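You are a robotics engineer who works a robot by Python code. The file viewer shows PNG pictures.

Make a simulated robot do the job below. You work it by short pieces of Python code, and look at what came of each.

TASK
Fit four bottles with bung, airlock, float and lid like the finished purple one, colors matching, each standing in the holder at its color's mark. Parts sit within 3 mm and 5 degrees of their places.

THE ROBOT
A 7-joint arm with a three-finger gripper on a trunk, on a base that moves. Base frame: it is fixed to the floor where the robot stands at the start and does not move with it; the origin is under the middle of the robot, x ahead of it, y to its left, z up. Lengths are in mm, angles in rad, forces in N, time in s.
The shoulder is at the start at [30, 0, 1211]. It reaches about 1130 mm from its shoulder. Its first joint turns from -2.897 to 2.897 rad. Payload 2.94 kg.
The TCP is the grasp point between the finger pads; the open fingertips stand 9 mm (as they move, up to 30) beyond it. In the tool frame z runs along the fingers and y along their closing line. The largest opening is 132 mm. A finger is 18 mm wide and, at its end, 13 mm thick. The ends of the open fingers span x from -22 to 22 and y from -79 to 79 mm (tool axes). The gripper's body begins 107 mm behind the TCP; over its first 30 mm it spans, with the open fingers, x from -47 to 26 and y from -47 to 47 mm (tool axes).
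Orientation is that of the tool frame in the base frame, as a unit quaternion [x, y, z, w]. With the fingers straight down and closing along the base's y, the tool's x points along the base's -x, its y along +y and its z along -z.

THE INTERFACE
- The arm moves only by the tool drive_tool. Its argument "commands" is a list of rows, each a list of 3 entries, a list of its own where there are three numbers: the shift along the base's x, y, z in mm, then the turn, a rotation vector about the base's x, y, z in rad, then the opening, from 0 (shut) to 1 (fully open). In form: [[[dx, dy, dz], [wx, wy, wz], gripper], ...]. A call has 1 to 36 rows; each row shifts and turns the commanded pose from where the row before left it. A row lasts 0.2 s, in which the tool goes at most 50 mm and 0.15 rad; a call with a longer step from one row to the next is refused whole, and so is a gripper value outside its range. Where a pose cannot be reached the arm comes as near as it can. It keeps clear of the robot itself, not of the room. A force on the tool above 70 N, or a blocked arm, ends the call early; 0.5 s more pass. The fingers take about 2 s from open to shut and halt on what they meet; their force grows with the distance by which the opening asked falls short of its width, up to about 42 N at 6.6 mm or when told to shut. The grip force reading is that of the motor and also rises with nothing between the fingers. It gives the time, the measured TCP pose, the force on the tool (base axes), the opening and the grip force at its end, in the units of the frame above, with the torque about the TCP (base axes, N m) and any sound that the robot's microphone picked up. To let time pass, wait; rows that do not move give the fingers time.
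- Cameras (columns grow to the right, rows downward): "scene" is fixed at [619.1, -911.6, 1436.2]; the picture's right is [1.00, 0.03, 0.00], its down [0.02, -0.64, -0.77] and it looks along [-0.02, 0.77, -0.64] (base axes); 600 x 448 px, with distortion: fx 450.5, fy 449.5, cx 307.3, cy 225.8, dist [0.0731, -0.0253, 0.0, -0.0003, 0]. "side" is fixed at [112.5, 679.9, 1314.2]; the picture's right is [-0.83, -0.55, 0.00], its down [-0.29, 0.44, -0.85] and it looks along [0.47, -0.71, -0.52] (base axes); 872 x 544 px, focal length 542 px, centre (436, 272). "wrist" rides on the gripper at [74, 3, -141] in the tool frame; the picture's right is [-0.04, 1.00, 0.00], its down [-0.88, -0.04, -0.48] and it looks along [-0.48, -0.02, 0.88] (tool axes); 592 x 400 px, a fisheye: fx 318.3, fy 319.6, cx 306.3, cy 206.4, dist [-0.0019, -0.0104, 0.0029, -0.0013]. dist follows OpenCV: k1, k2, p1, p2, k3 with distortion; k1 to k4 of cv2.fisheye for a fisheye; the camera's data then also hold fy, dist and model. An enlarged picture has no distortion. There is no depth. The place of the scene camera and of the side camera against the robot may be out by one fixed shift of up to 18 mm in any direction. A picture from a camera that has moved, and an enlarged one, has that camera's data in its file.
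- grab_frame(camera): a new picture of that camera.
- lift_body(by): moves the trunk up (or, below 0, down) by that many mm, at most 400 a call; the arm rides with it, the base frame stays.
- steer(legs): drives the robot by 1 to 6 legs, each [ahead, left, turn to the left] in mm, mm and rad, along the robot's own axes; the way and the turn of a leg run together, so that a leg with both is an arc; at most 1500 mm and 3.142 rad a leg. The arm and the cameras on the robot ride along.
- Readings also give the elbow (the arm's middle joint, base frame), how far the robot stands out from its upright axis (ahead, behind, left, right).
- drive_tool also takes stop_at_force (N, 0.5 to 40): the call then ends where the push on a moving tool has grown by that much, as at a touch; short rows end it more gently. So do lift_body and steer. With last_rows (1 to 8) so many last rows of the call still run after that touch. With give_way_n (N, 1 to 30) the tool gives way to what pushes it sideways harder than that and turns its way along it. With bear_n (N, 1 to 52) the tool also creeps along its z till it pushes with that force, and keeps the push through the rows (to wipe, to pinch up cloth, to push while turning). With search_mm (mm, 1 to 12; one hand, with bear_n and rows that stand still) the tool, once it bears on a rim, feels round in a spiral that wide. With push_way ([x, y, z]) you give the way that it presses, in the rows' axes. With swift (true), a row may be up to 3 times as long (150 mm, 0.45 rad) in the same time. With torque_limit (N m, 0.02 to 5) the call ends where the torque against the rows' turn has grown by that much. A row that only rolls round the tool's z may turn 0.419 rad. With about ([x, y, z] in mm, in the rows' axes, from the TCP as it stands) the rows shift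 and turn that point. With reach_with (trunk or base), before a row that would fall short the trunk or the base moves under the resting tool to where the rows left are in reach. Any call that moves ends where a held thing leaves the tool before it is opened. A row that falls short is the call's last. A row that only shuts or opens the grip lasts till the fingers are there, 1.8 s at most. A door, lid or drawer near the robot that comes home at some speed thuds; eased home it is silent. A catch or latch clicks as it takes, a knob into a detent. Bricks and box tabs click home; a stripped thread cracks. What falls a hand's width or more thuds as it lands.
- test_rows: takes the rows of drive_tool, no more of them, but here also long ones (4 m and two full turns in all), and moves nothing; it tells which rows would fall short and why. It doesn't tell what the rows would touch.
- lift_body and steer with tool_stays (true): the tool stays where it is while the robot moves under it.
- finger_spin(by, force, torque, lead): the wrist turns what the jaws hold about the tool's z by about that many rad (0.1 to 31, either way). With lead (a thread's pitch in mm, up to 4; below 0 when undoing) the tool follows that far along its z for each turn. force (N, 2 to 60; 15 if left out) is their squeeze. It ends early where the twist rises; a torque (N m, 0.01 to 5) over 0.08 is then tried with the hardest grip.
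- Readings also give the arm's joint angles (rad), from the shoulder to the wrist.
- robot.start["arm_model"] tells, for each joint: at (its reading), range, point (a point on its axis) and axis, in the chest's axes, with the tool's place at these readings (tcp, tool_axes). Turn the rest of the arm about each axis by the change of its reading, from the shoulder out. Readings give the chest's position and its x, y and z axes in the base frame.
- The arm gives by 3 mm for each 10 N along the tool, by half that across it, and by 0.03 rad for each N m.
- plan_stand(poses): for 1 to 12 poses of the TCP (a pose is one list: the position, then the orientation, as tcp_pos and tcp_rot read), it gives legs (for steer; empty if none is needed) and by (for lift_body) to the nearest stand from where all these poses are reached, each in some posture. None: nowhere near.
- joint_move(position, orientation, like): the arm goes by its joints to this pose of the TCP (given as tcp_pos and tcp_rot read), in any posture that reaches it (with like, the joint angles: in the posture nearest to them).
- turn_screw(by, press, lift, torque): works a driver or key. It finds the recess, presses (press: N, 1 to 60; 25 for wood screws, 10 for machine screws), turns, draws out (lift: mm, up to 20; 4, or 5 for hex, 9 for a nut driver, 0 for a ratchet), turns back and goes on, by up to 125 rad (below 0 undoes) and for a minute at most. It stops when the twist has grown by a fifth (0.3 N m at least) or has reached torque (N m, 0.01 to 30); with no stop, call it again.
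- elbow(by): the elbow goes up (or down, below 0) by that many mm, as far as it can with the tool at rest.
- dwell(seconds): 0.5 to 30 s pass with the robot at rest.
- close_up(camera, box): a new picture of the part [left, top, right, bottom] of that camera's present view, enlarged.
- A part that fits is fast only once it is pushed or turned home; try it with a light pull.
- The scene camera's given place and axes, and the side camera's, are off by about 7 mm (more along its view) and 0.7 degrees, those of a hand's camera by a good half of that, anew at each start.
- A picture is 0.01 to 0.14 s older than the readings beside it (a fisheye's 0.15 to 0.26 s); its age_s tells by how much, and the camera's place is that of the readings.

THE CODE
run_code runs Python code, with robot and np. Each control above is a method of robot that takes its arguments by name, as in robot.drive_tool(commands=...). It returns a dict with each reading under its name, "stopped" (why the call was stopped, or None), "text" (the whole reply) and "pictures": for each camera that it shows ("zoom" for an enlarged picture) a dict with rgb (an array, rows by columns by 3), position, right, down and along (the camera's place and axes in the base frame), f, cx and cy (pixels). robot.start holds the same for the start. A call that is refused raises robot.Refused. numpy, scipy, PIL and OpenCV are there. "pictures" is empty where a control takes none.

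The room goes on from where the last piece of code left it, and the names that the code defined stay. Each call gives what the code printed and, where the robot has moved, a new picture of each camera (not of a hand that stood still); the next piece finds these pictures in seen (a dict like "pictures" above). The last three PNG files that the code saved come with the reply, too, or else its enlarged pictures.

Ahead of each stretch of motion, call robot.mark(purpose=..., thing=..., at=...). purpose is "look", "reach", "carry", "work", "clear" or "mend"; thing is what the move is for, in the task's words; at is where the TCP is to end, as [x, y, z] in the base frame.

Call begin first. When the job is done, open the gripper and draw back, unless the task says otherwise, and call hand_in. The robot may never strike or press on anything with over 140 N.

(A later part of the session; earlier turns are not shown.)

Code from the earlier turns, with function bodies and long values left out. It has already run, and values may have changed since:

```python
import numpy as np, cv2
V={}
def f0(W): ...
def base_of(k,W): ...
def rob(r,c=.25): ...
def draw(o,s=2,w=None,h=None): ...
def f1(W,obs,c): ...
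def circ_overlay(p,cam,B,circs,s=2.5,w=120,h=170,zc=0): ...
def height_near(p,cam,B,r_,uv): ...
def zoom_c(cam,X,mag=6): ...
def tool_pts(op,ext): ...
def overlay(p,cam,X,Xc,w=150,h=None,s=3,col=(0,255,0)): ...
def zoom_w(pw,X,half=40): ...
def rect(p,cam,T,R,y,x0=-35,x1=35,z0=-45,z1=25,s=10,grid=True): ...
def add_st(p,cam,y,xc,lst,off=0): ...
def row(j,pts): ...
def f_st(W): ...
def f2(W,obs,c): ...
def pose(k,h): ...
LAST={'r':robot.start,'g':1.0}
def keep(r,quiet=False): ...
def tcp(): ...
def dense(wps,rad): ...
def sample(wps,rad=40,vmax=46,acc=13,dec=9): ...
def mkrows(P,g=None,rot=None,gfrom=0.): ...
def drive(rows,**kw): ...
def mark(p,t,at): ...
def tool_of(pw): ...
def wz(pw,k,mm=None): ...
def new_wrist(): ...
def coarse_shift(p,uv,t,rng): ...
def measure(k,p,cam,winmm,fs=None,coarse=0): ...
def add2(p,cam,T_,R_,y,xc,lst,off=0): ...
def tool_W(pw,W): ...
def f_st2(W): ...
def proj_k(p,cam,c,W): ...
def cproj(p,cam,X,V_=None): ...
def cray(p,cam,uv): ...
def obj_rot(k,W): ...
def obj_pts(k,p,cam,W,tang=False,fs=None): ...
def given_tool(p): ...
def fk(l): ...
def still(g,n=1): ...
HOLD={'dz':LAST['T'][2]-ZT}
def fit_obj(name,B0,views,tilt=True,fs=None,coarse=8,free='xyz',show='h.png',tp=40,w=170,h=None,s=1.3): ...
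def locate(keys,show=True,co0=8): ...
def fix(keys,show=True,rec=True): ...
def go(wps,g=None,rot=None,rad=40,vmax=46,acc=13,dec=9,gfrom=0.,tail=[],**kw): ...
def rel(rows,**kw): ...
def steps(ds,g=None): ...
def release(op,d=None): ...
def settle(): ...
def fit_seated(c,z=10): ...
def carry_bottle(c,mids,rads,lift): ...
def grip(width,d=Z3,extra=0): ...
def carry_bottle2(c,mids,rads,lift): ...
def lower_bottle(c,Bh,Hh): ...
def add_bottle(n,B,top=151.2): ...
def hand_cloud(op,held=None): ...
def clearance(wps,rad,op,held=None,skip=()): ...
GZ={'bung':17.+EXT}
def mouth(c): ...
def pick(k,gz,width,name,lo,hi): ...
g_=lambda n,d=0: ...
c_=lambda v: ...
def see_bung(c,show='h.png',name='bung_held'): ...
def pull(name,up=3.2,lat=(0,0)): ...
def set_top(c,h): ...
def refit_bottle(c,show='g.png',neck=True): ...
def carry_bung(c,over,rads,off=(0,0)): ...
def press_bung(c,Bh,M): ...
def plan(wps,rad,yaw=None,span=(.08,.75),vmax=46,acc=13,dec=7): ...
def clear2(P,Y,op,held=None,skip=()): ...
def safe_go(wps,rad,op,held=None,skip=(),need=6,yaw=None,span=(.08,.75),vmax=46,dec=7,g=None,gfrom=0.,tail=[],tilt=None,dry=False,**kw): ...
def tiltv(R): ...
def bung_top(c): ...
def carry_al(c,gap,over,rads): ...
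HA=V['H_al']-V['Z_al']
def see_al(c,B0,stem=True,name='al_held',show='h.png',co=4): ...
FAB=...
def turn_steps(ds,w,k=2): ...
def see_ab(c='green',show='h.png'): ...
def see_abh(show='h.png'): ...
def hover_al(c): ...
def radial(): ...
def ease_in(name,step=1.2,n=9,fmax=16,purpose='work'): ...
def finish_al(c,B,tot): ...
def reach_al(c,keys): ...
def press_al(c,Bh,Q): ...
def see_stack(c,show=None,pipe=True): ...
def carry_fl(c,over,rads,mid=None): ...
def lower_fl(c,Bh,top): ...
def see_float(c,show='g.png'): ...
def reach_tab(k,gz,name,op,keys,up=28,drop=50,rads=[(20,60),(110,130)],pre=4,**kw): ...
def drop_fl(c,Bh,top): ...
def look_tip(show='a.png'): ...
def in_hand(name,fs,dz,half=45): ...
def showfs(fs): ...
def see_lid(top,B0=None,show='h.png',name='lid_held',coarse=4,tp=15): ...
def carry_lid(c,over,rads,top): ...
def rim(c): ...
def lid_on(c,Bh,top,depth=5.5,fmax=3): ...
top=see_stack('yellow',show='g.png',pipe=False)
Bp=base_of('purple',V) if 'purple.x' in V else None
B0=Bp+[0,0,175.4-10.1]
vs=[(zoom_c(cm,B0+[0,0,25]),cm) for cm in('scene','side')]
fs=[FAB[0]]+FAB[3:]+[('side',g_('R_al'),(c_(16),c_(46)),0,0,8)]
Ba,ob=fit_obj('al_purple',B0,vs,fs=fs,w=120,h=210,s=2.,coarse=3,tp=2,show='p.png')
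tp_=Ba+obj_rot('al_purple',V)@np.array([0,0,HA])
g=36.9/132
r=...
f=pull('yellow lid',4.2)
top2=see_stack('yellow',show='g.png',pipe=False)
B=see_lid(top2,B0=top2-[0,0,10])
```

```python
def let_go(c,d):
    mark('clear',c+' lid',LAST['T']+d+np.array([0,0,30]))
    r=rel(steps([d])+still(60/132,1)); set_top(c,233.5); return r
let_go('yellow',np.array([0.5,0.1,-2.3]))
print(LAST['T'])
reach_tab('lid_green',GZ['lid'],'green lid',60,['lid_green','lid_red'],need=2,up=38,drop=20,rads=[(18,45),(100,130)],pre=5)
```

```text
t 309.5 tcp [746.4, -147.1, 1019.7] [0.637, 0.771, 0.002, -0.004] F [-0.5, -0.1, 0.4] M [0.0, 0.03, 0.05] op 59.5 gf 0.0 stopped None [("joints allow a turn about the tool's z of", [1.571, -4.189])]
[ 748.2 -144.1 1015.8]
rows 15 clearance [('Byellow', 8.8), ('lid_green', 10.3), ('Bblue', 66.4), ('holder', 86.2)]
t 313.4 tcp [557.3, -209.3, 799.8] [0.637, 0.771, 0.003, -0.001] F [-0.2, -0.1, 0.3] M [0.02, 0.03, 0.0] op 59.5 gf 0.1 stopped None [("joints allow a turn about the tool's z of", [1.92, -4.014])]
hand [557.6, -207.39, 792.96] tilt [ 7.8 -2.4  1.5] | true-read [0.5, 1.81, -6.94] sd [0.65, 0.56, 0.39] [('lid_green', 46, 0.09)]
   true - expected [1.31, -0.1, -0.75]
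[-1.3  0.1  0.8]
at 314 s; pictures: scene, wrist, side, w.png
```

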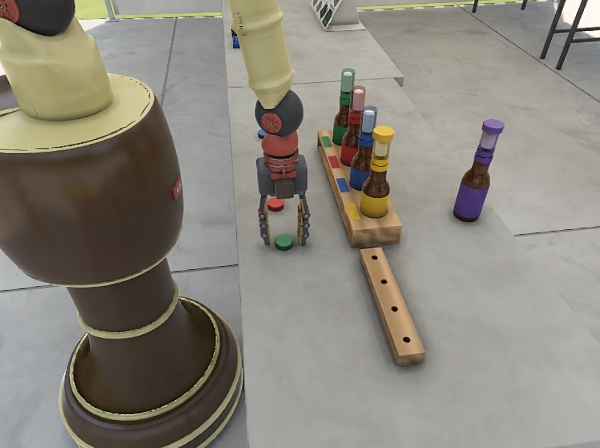

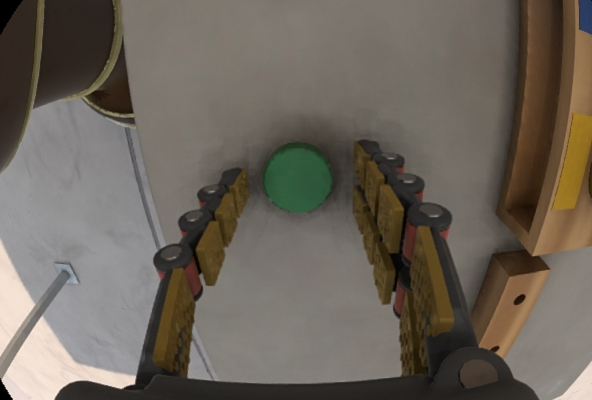

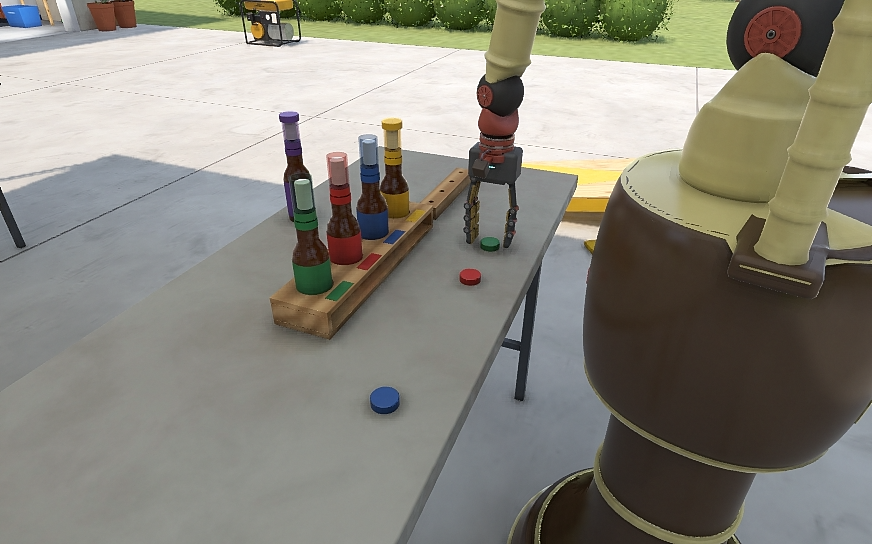

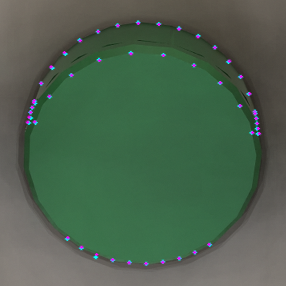

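```python
see_stack('yellow',pipe=False); see_float('yellow',show=None)
r=pick('lid_green',GZ['lid'],36.9,'green lid',36,41)
Bh,top=carry_lid('green',24,[(170,170),(60,21)],rim('green'))
```

```text
al_syellow [748.28, -142.6, 934.33] tilt mrad [np.float64(1.1), np.float64(-2.2)] sd [0.03, 0.05, 0.03, 2.1, 1.2] [('scene', 70, 70, 0.07), ('side', 70, 70, 0.07)]
fl_syellow [747.84, -141.31, 951.68] tilt mrad [np.float64(8.1), np.float64(-3.1)] sd [0.06, 0.16, 0.04, 8.27, 3.46] [('scene', 36, 38, 0.02), ('side', 38, 38, 0.18)]
float - its place [-0.4  1.3  0.1]
t 315.6 tcp [554.0, -207.9, 793.9] [0.637, 0.771, 0.002, -0.001] F [0.1, 0.0, -0.6] M [-0.02, 0.0, 0.01] op 39.2 gf 6.6 stopped None [('mean force', [0.2, -0.22, 0.09]), ("joints allow a turn about the tool's z of", [1.92, -4.014])]
rows 18 clearance [('Bgreen', 4.5), ('Bred', 32.6), ('Bblue', 58.7), ('lid_red', 95.5)]
t 320.5 tcp [690.7, 149.7, 1037.2] [0.637, 0.771, 0.002, -0.001] F [-1.2, 0.9, 0.6] M [0.0, 0.01, 0.02] op 39.2 gf 6.1 stopped None [('mean force', [-0.15, 0.05, -0.18]), ("joints allow a turn about the tool's z of", [1.047, -4.712])]
al_sgreen [691.47, 153.69, 934.34] tilt mrad [np.float64(-0.8), np.float64(1.3)] sd [0.03, 0.05, 0.03, 2.03, 1.46] [('scene', 65, 70, 0.11), ('side', 69, 70, 0.08)]
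lid_held [691.39, 153.28, 1004.06] tilt mrad [np.float64(-1.5), np.float64(-3.1)] sd [0.05, 0.05, 0.02, 1.76, 2.29] [('scene', 44, 44, 0.03), ('side', 34, 44, 0.03)]
lid - rim [-0.2 -0.5  5. ]
at 321 s; pictures: scene, wrist, side, g.png, h.png
```

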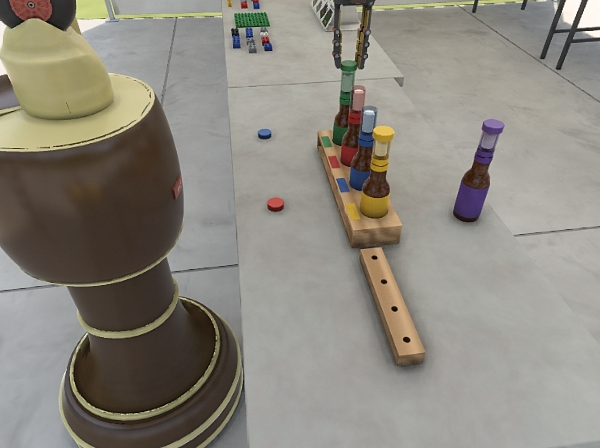

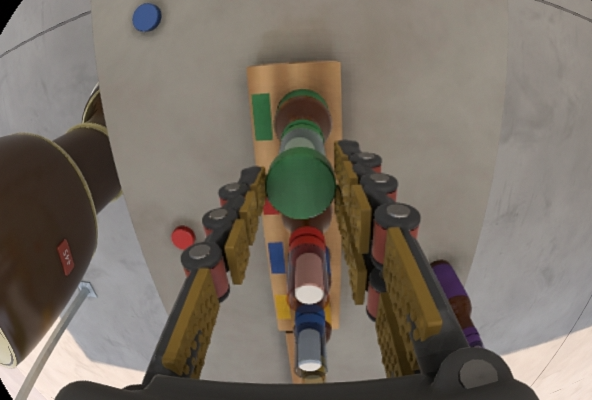

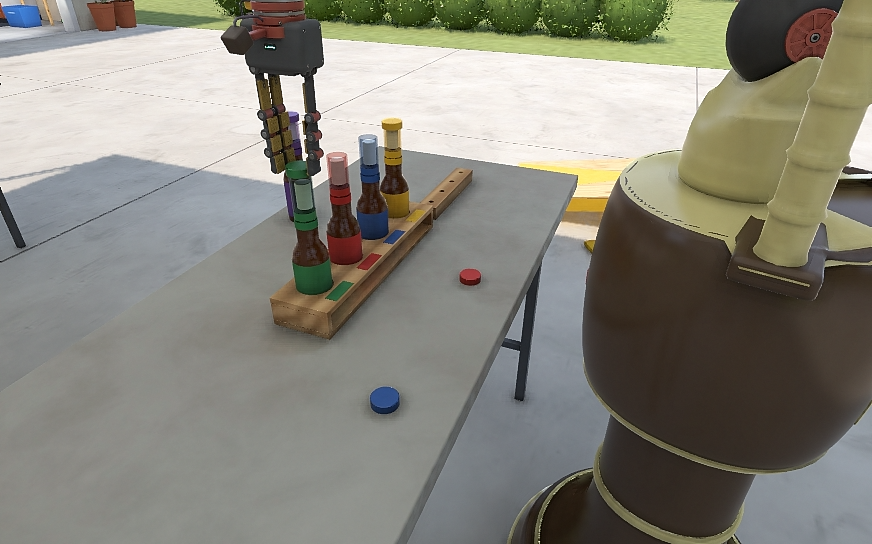

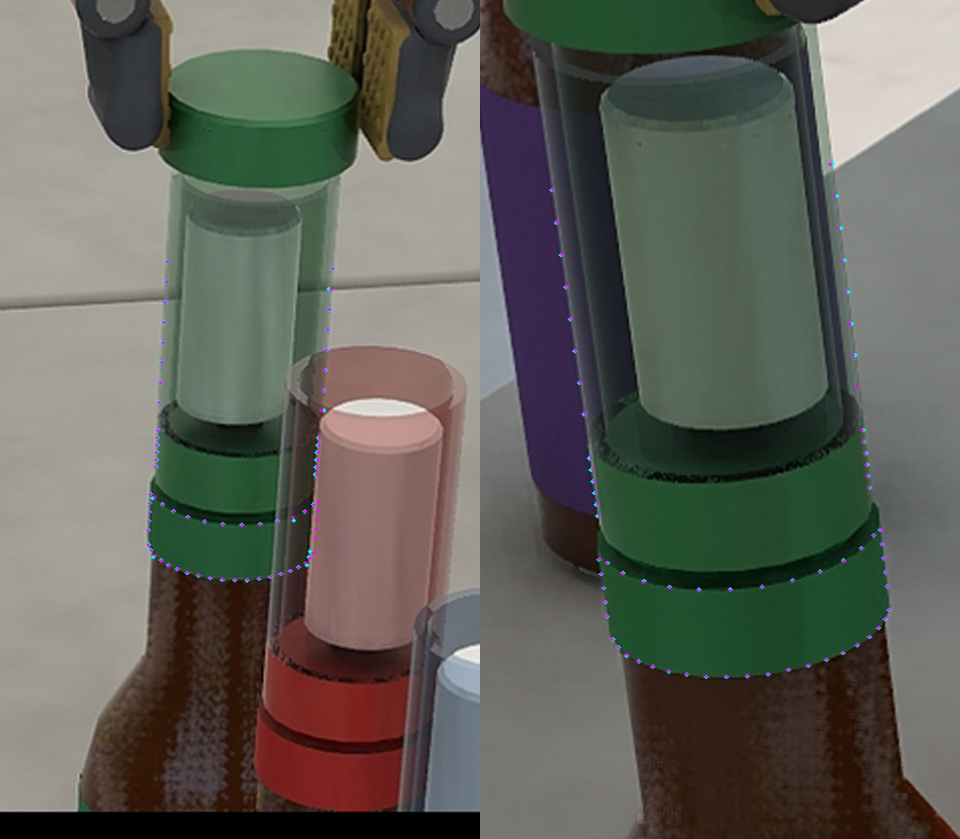

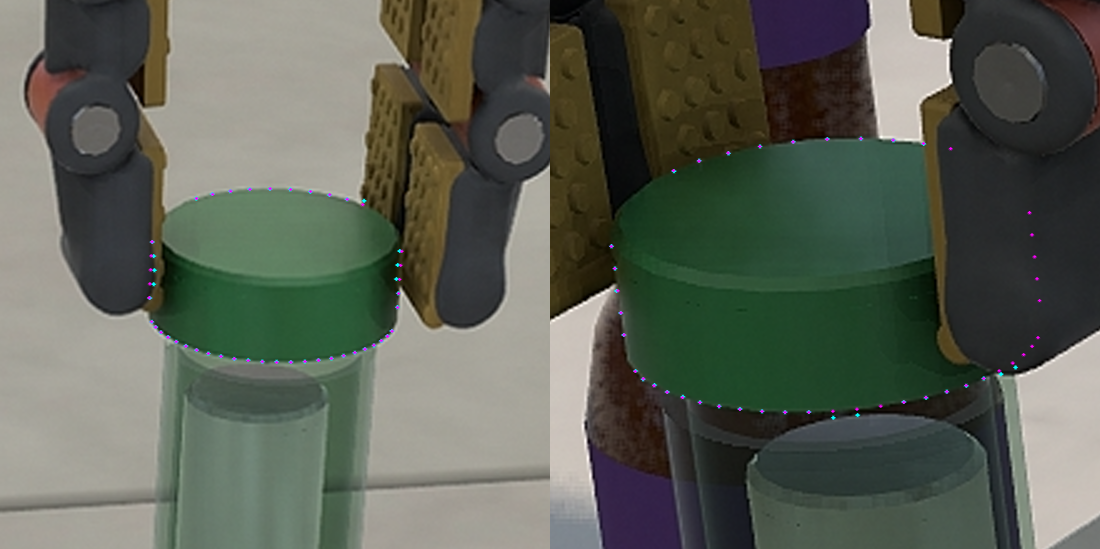

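```python
def press_lid(c,B,top,over=2.2):
    e=top-B; D=9.8-e[2]+over; rd=-radial()*0.35
    LAST['T']=B+[0,0,HOLD['dz']]
    mark('work',c+' lid',LAST['T']+[e[0],e[1],-D])
    d1=D-over-1.4
    r=rel(steps([[e[0]*.5,e[1]*.5,-d1/2]]*2+[[rd[0]/3,rd[1]/3,-(over+1.4)/3]]*3)+still(LAST['g'],2))
    B=see_lid(top,B0=top-[0,0,9.8]); return r,B
r,B=lid_on('green',Bh,top)
if not r['stopped'] and (B-top)[2]<-4:
    r,B=press_lid('green',B,top)
```

```text
t 322.3 tcp [689.9, 149.4, 1026.8] [0.637, 0.771, 0.002, -0.001] F [-0.5, -0.3, -0.2] M [0.02, -0.03, 0.02] op 39.2 gf 6.7 stopped None [("joints allow a turn about the tool's z of", [1.047, -4.712])]
lid_held [691.41, 153.53, 993.45] tilt mrad [np.float64(1.6), np.float64(-4.7)] sd [0.06, 0.06, 0.02, 2.05, 2.53] [('scene', 44, 44, 0.07), ('side', 35, 44, 0.07)]
lid - rim [-0.1 -0.2 -5.6]
t 323.8 tcp [690.3, 151.3, 1022.3] [0.637, 0.771, 0.002, -0.001] F [-1.3, -1.0, 3.8] M [-0.02, 0.04, -0.04] op 39.2 gf 6.6 stopped None [('mean force', [0.17, -0.55, 3.56]), ("joints allow a turn about the tool's z of", [1.047, -4.712]), ('heard', 'snap')]
lid_held [691.51, 153.78, 989.19] tilt mrad [np.float64(1.3), np.float64(-4.0)] sd [0.06, 0.06, 0.02, 1.92, 2.4] [('scene', 44, 44, 0.05), ('side', 33, 44, 0.06)]
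lid - rim [-0.   0.  -9.9]
at 324 s; pictures: scene, wrist, side, h.png
```

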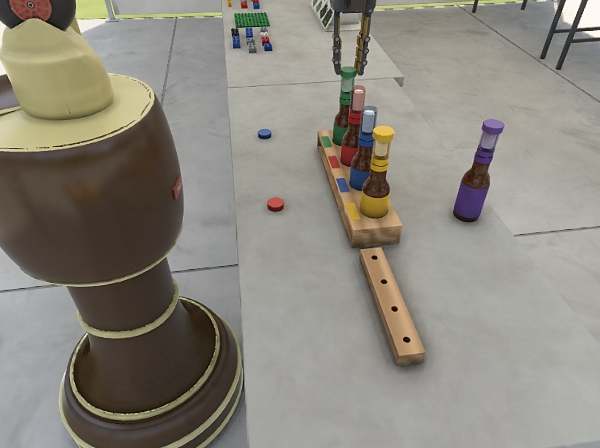

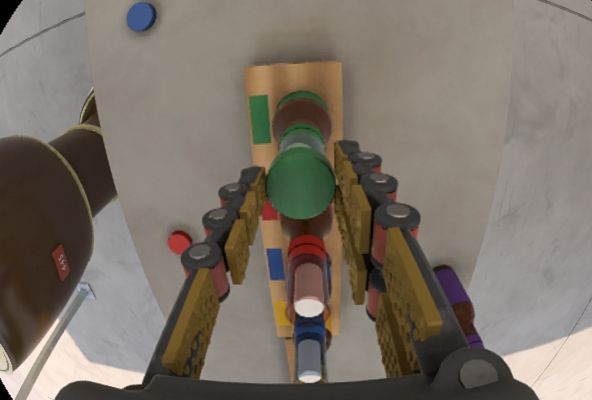

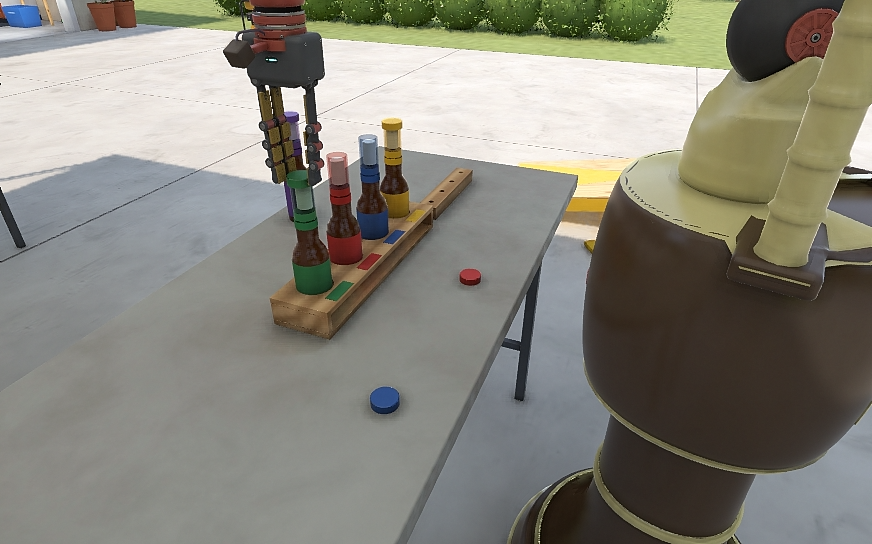

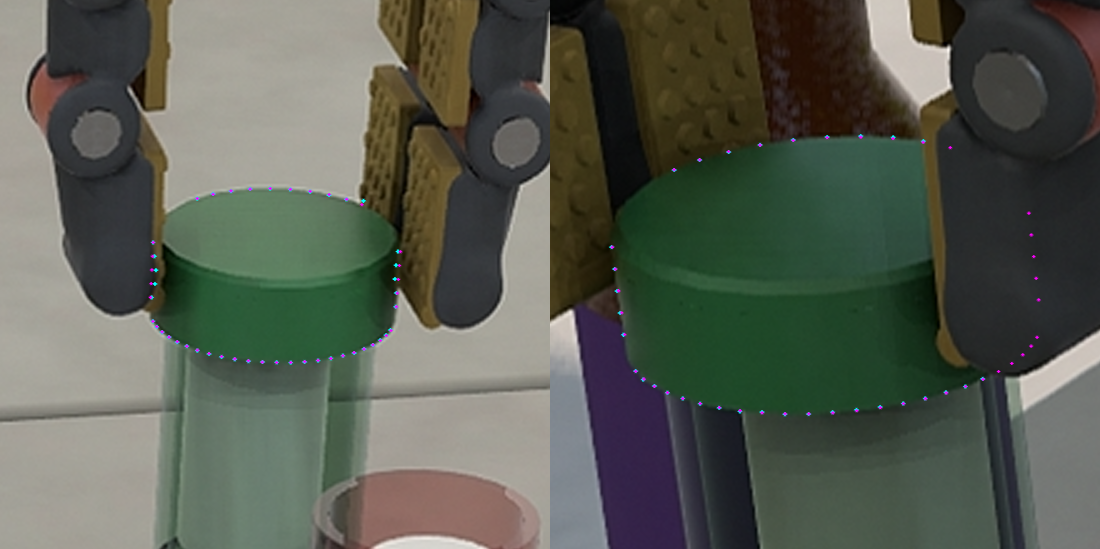

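```python
def try_lid(c,f0):
    up=f0/2.3+2.0
    f=pull(c+' lid',up,lat=radial()*0.6); print('pull',f,LAST['r'].get('heard'))
    t2=see_stack(c,show='g.png',pipe=False); B=see_lid(t2,B0=t2-[0,0,9.8],show=None); d=see_float(c,show='h.png')
    return f,t2,B,d
f,t2,B,d=try_lid('green',3.56); print(t2-top)
```

```text
t 324.7 tcp [690.4, 151.4, 1022.3] [0.637, 0.771, 0.002, -0.001] F [-0.6, 0.6, -2.4] M [-0.02, 0.01, 0.01] op 39.2 gf 6.4 stopped None [('mean force', [-0.35, -0.03, -1.99]), ("joints allow a turn about the tool's z of", [1.047, -4.712])]
pull -1.99 None
al_sgreen [691.56, 153.77, 934.34] tilt mrad [np.float64(-2.8), np.float64(1.7)] sd [0.04, 0.05, 0.03, 2.0, 1.5] [('scene', 65, 70, 0.09), ('side', 62, 70, 0.06)]
lid_held [691.57, 153.8, 989.26] tilt mrad [np.float64(1.0), np.float64(-2.4)] sd [0.06, 0.06, 0.02, 1.92, 2.41] [('scene', 44, 44, 0.05), ('side', 35, 44, 0.04)]
lid - rim [-0.1 -0.2 -9.8]
fl_sgreen [689.93, 153.06, 951.76] tilt mrad [np.float64(-4.2), np.float64(-4.2)] sd [0.07, 0.1, 0.04, 5.33, 3.78] [('scene', 38, 38, 0.08), ('side', 38, 38, 0.06)]
float - its place [-1.7 -0.8  0.1]
[0.1 0.2 0. ]
at 325 s; pictures: scene, wrist, side, g.png, h.png
```

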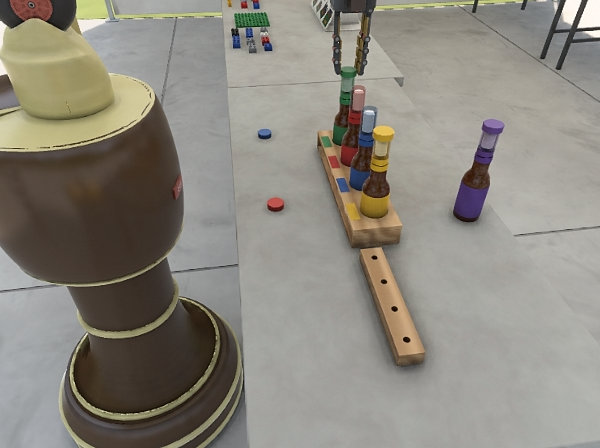

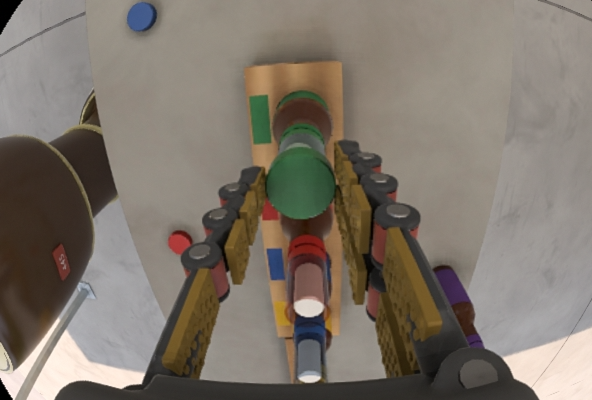

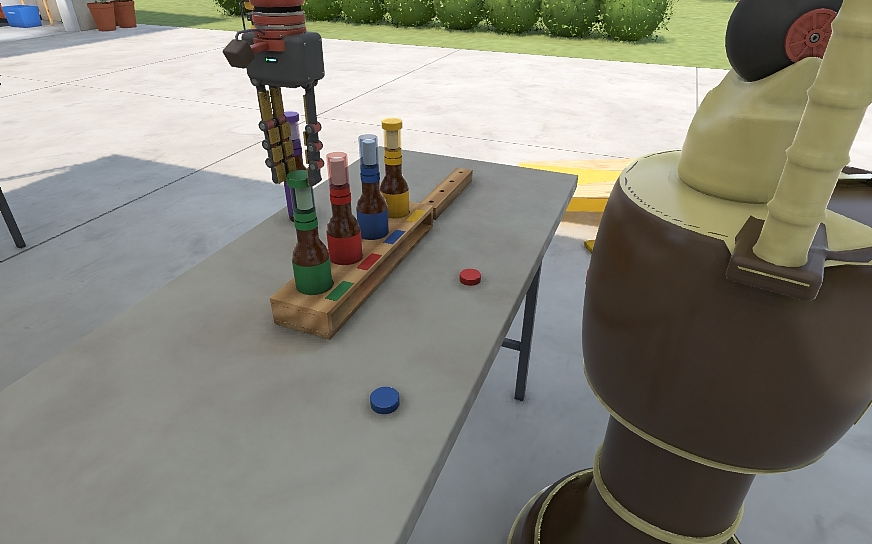

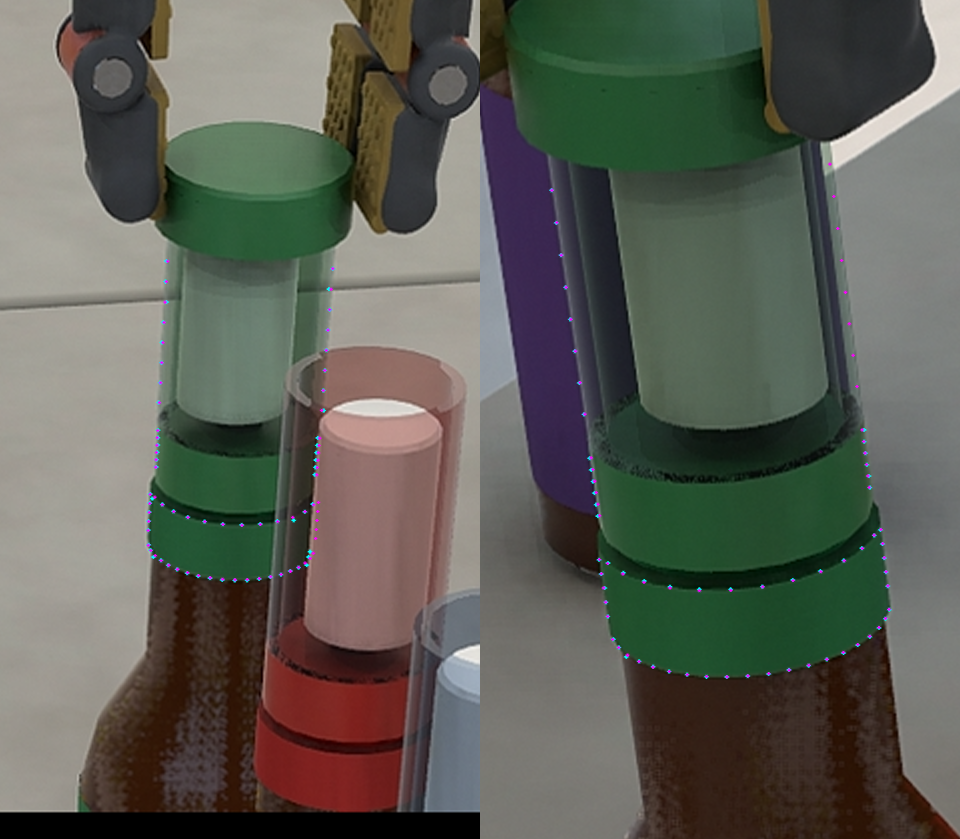

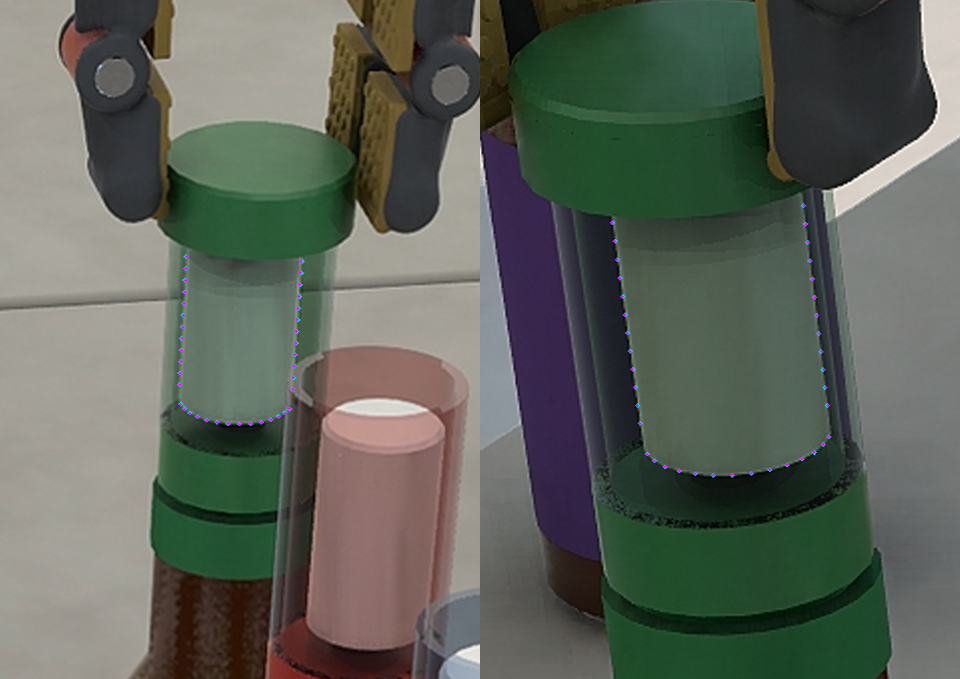

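```python
let_go('green',np.array([-0.2,-0.1,-1.0]))
print(LAST['T'])
reach_tab('lid_blue',GZ['lid'],'blue lid',60,['lid_blue'],need=2,up=38,drop=25,rads=[(18,50),(120,130)],pre=5)
see_stack('green',pipe=False,show=None); see_stack('yellow',pipe=False); see_float('yellow')
```

```text
t 325.8 tcp [688.9, 150.4, 1023.7] [0.637, 0.771, 0.0, -0.001] F [-0.1, 0.4, 0.2] M [0.01, -0.01, 0.0] op 60.0 gf 0.1 stopped None [("joints allow a turn about the tool's z of", [1.047, -4.712])]
[ 691.6  153.8 1019.4]
rows 16 clearance [('Bgreen', 9.2), ('lid_blue', 10.3), ('Bred', 68.0), ('holder', 105.7)]
t 329.3 tcp [463.0, 257.1, 799.1] [0.637, 0.771, 0.0, -0.001] F [0.2, -0.1, -0.6] M [-0.01, -0.01, -0.04] op 60.0 gf 0.0 stopped None [("joints allow a turn about the tool's z of", [0.698, -5.236])]
hand [462.51, 261.89, 793.67] tilt [ 5.1 -1.1  2.2] | true-read [-0.49, 4.89, -5.83] sd [0.65, 0.57, 0.39] [('lid_blue', 45, 0.07)]
   true - expected [-2.5, 1.44, -0.04]
[ 2.5 -1.4  0. ]
al_sgreen [690.58, 153.37, 934.33] tilt mrad [np.float64(-1.0), np.float64(0.7)] sd [0.03, 0.04, 0.03, 2.04, 1.48] [('scene', 70, 70, 0.1), ('side', 70, 70, 0.09)]
al_syellow [748.35, -142.5, 934.21] tilt mrad [np.float64(-2.2), np.float64(-2.7)] sd [0.19, 1.18, 0.78, 3.58, 1.42] [('scene', 70, 70, 0.06), ('side', 0, 70, nan)]
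fl_syellow [748.12, -139.42, 950.51] tilt mrad [np.float64(6.2), np.float64(-1.7)] sd [0.31, 1.98, 1.24, 19.69, 4.79] [('scene', 36, 38, 0.01), ('side', 0, 38, nan)]
float - its place [-0.2  3.  -1. ]
at 330 s; pictures: scene, wrist, side, w.png, g.png
```

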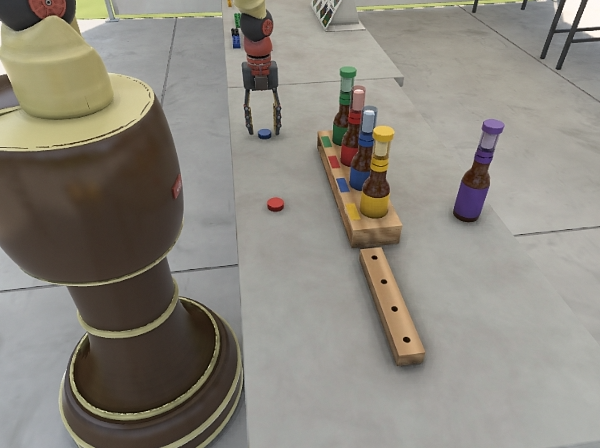

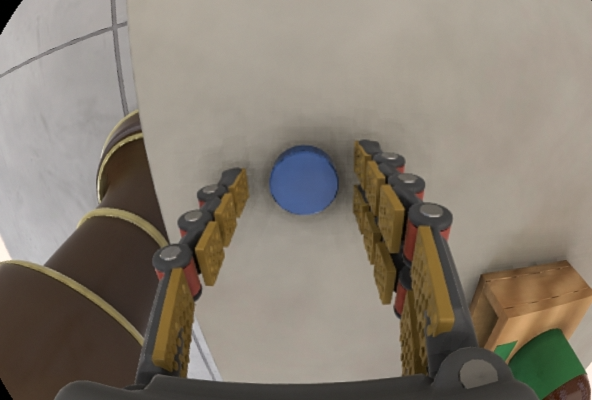

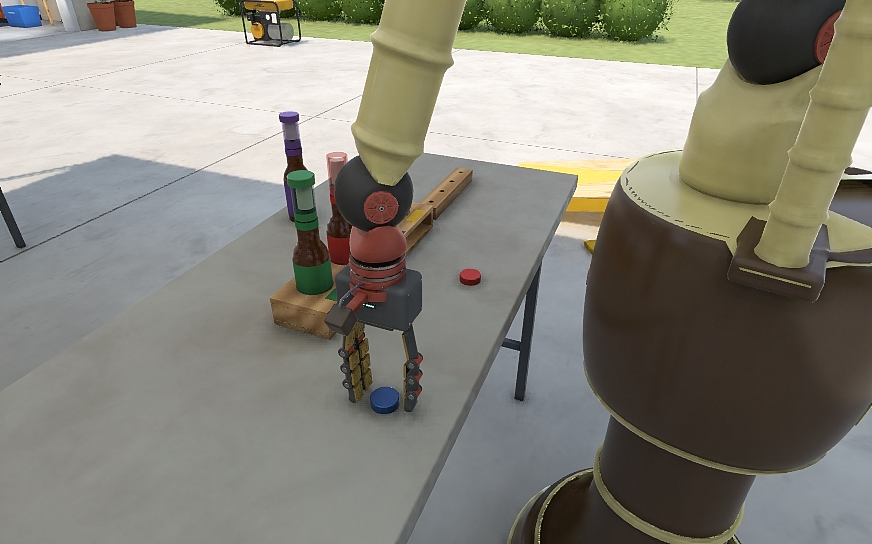

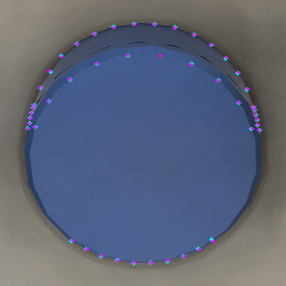

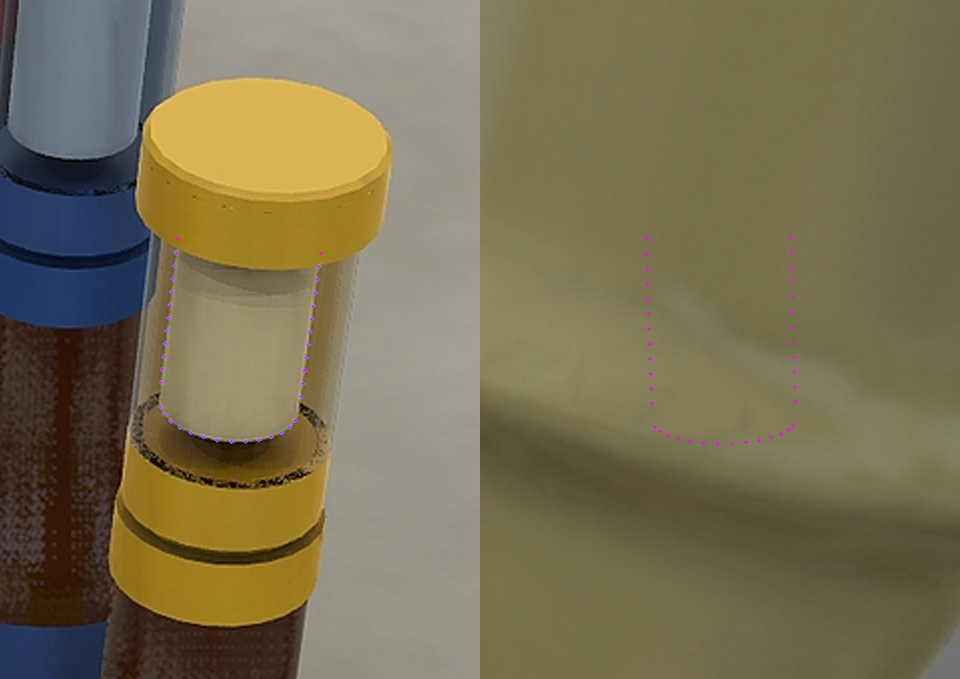

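```python
r=pick('lid_blue',GZ['lid'],36.7,'blue lid',36,41)
Bh,top=carry_lid('blue',28,[(170,170),(60,24)],rim('blue'))
d=see_float('blue',show=None)
see_stack('yellow',pipe=False); see_float('yellow',show=None)
```

```text
t 331.8 tcp [466.7, 255.8, 793.4] [0.637, 0.771, 0.002, -0.004] F [-0.3, -0.4, 0.3] M [0.01, 0.04, 0.02] op 38.8 gf 11.4 stopped None [('mean force', [-0.34, -0.16, -0.23]), ("joints allow a turn about the tool's z of", [0.698, -5.236])]
rows 19 clearance [('Bblue', 5.1), ('Bred', 36.1), ('Bgreen', 53.5), ('Byellow', 59.8)]
t 336.3 tcp [729.9, -50.1, 1038.1] [0.636, 0.771, 0.001, 0.0] F [0.5, -0.7, -1.1] M [-0.04, -0.01, 0.03] op 38.8 gf 12.1 stopped None [('mean force', [-0.02, -0.09, 0.28]), ("joints allow a turn about the tool's z of", [1.396, -4.363])]
al_sblue [728.64, -46.64, 934.29] tilt mrad [np.float64(-0.5), np.float64(-0.4)] sd [0.03, 0.05, 0.03, 2.01, 1.26] [('scene', 62, 70, 0.12), ('side', 70, 70, 0.04)]
lid_held [730.69, -46.71, 1005.21] tilt mrad [np.float64(3.8), np.float64(-6.5)] sd [0.05, 0.05, 0.02, 1.71, 2.25] [('scene', 42, 44, 0.04), ('side', 38, 44, 0.02)]
lid - rim [ 2.1 -0.1  6.2]
fl_sblue [728.08, -47.89, 951.73] tilt mrad [np.float64(1.9), np.float64(-2.5)] sd [0.06, 0.11, 0.04, 6.38, 3.27] [('scene', 38, 38, 0.06), ('side', 38, 38, 0.05)]
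float - its place [-0.6 -1.3  0.1]
al_syellow [748.33, -142.64, 934.33] tilt mrad [np.float64(-0.2), np.float64(-3.2)] sd [0.02, 0.05, 0.03, 2.03, 1.16] [('scene', 70, 70, 0.07), ('side', 70, 70, 0.07)]
fl_syellow [747.76, -141.7, 951.72] tilt mrad [np.float64(-12.1), np.float64(1.1)] sd [0.06, 0.14, 0.04, 7.92, 3.55] [('scene', 36, 38, 0.03), ('side', 38, 38, 0.19)]
float - its place [-0.5  0.9  0.1]
at 336 s; pictures: scene, wrist, side, g.png, h.png
```

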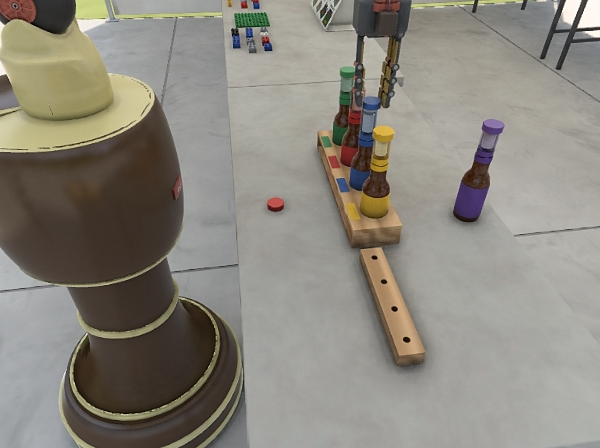

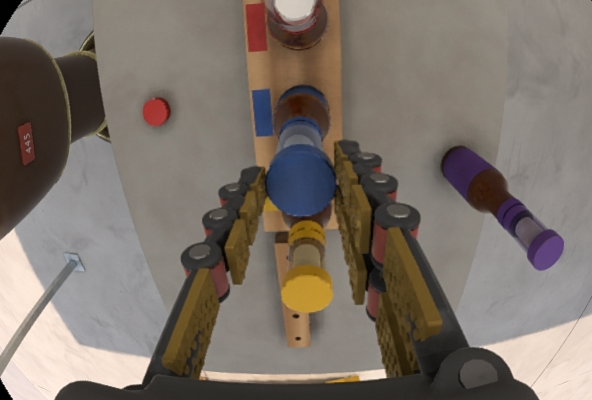

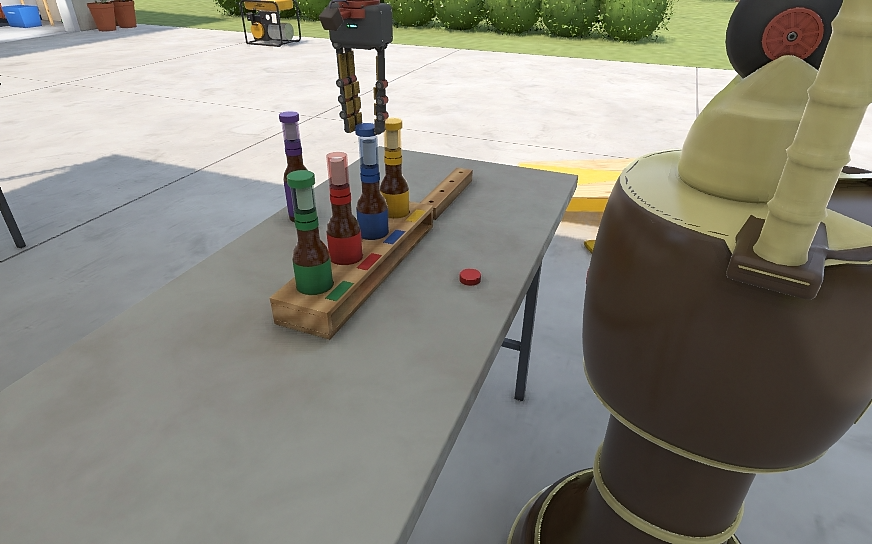

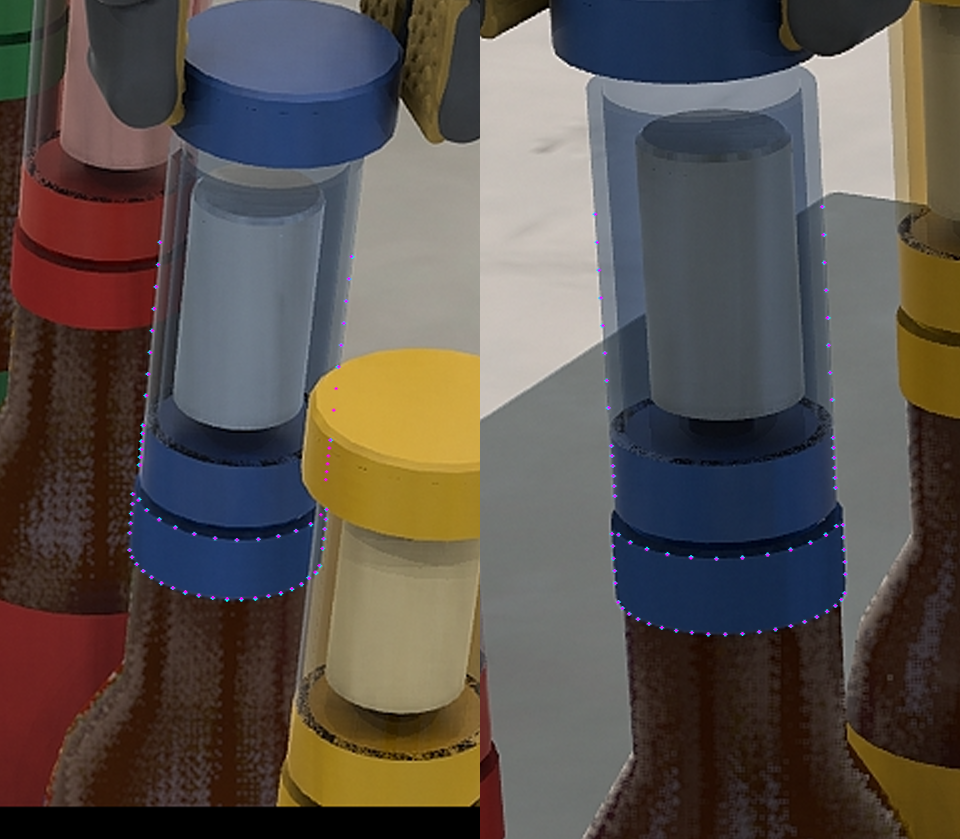

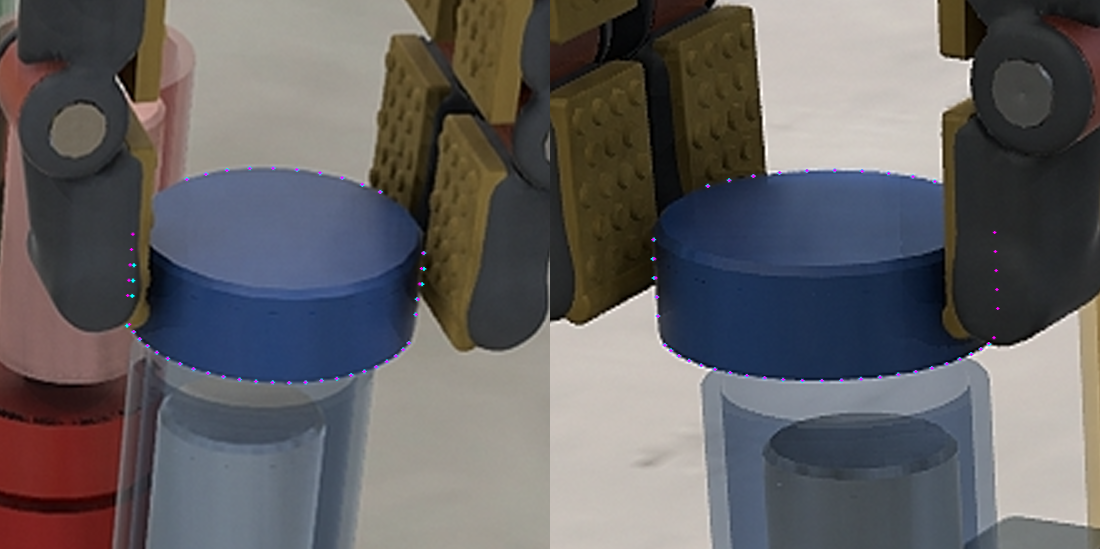

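```python
r,B=lid_on('blue',Bh-[0.45,0,0],top)
if not r['stopped'] and (B-top)[2]<-4 and np.linalg.norm((B-top)[:2])<1.1:
    r,B=press_lid('blue',B,top)
```

```text
t 338.3 tcp [727.5, -49.5, 1025.7] [0.636, 0.771, 0.0, 0.0] F [-1.0, -0.7, -0.1] M [-0.04, 0.01, -0.01] op 38.8 gf 11.7 stopped None [("joints allow a turn about the tool's z of", [1.396, -4.363])]
lid_held [729.49, -45.64, 992.99] tilt mrad [np.float64(3.9), np.float64(-6.2)] sd [0.06, 0.05, 0.02, 1.77, 2.31] [('scene', 43, 44, 0.04), ('side', 38, 44, 0.02)]
lid - rim [ 0.9  1.  -6. ]
at 338 s; pictures: scene, wrist, side, h.png
```

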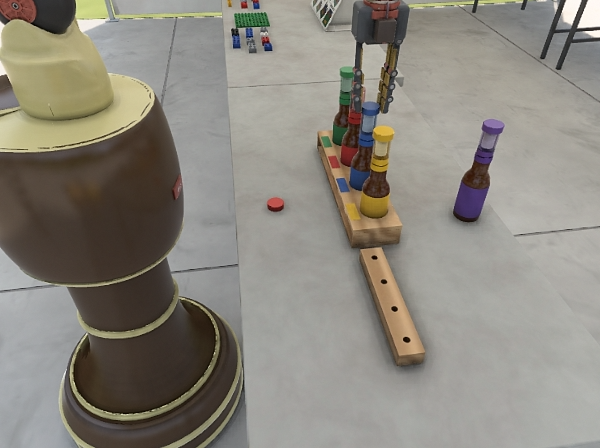

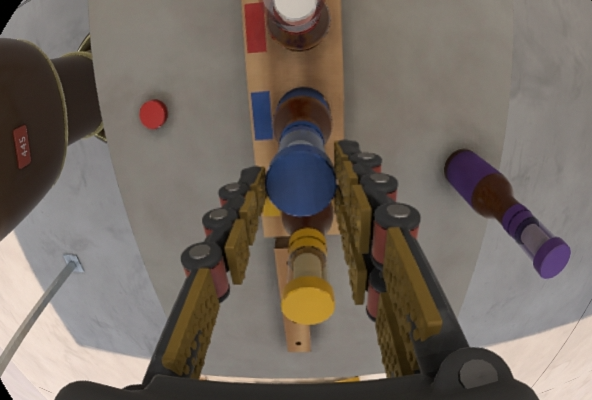

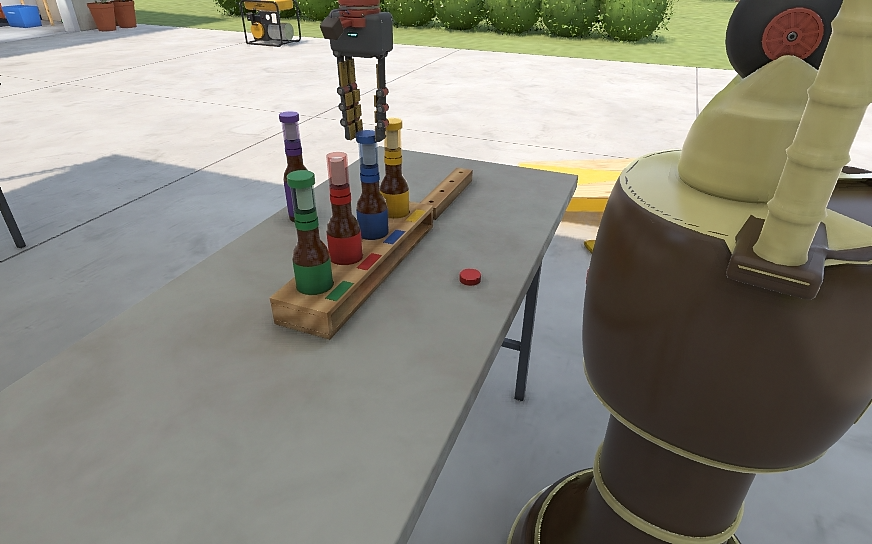

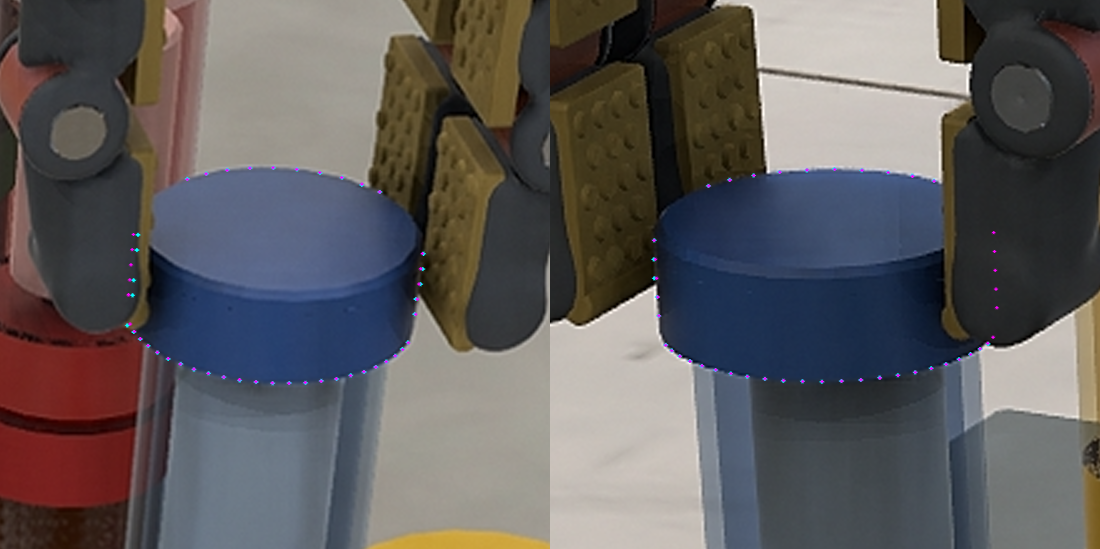

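```python
r,B=press_lid('blue',B,top)
```

```text
t 339.9 tcp [726.4, -50.5, 1022.0] [0.636, 0.771, 0.001, -0.001] F [0.8, 0.2, 3.6] M [0.04, -0.02, 0.0] op 38.8 gf 11.7 stopped None [('mean force', [0.37, 0.84, 4.38]), ("joints allow a turn about the tool's z of", [1.396, -4.363]), ('heard', 'snap')]
lid_held [728.56, -47.45, 989.31] tilt mrad [np.float64(4.9), np.float64(-7.5)] sd [0.05, 0.06, 0.02, 1.82, 2.38] [('scene', 43, 44, 0.05), ('side', 38, 44, 0.04)]
lid - rim [-0.1 -0.8 -9.7]
at 340 s; pictures: scene, wrist, side, h.png
```

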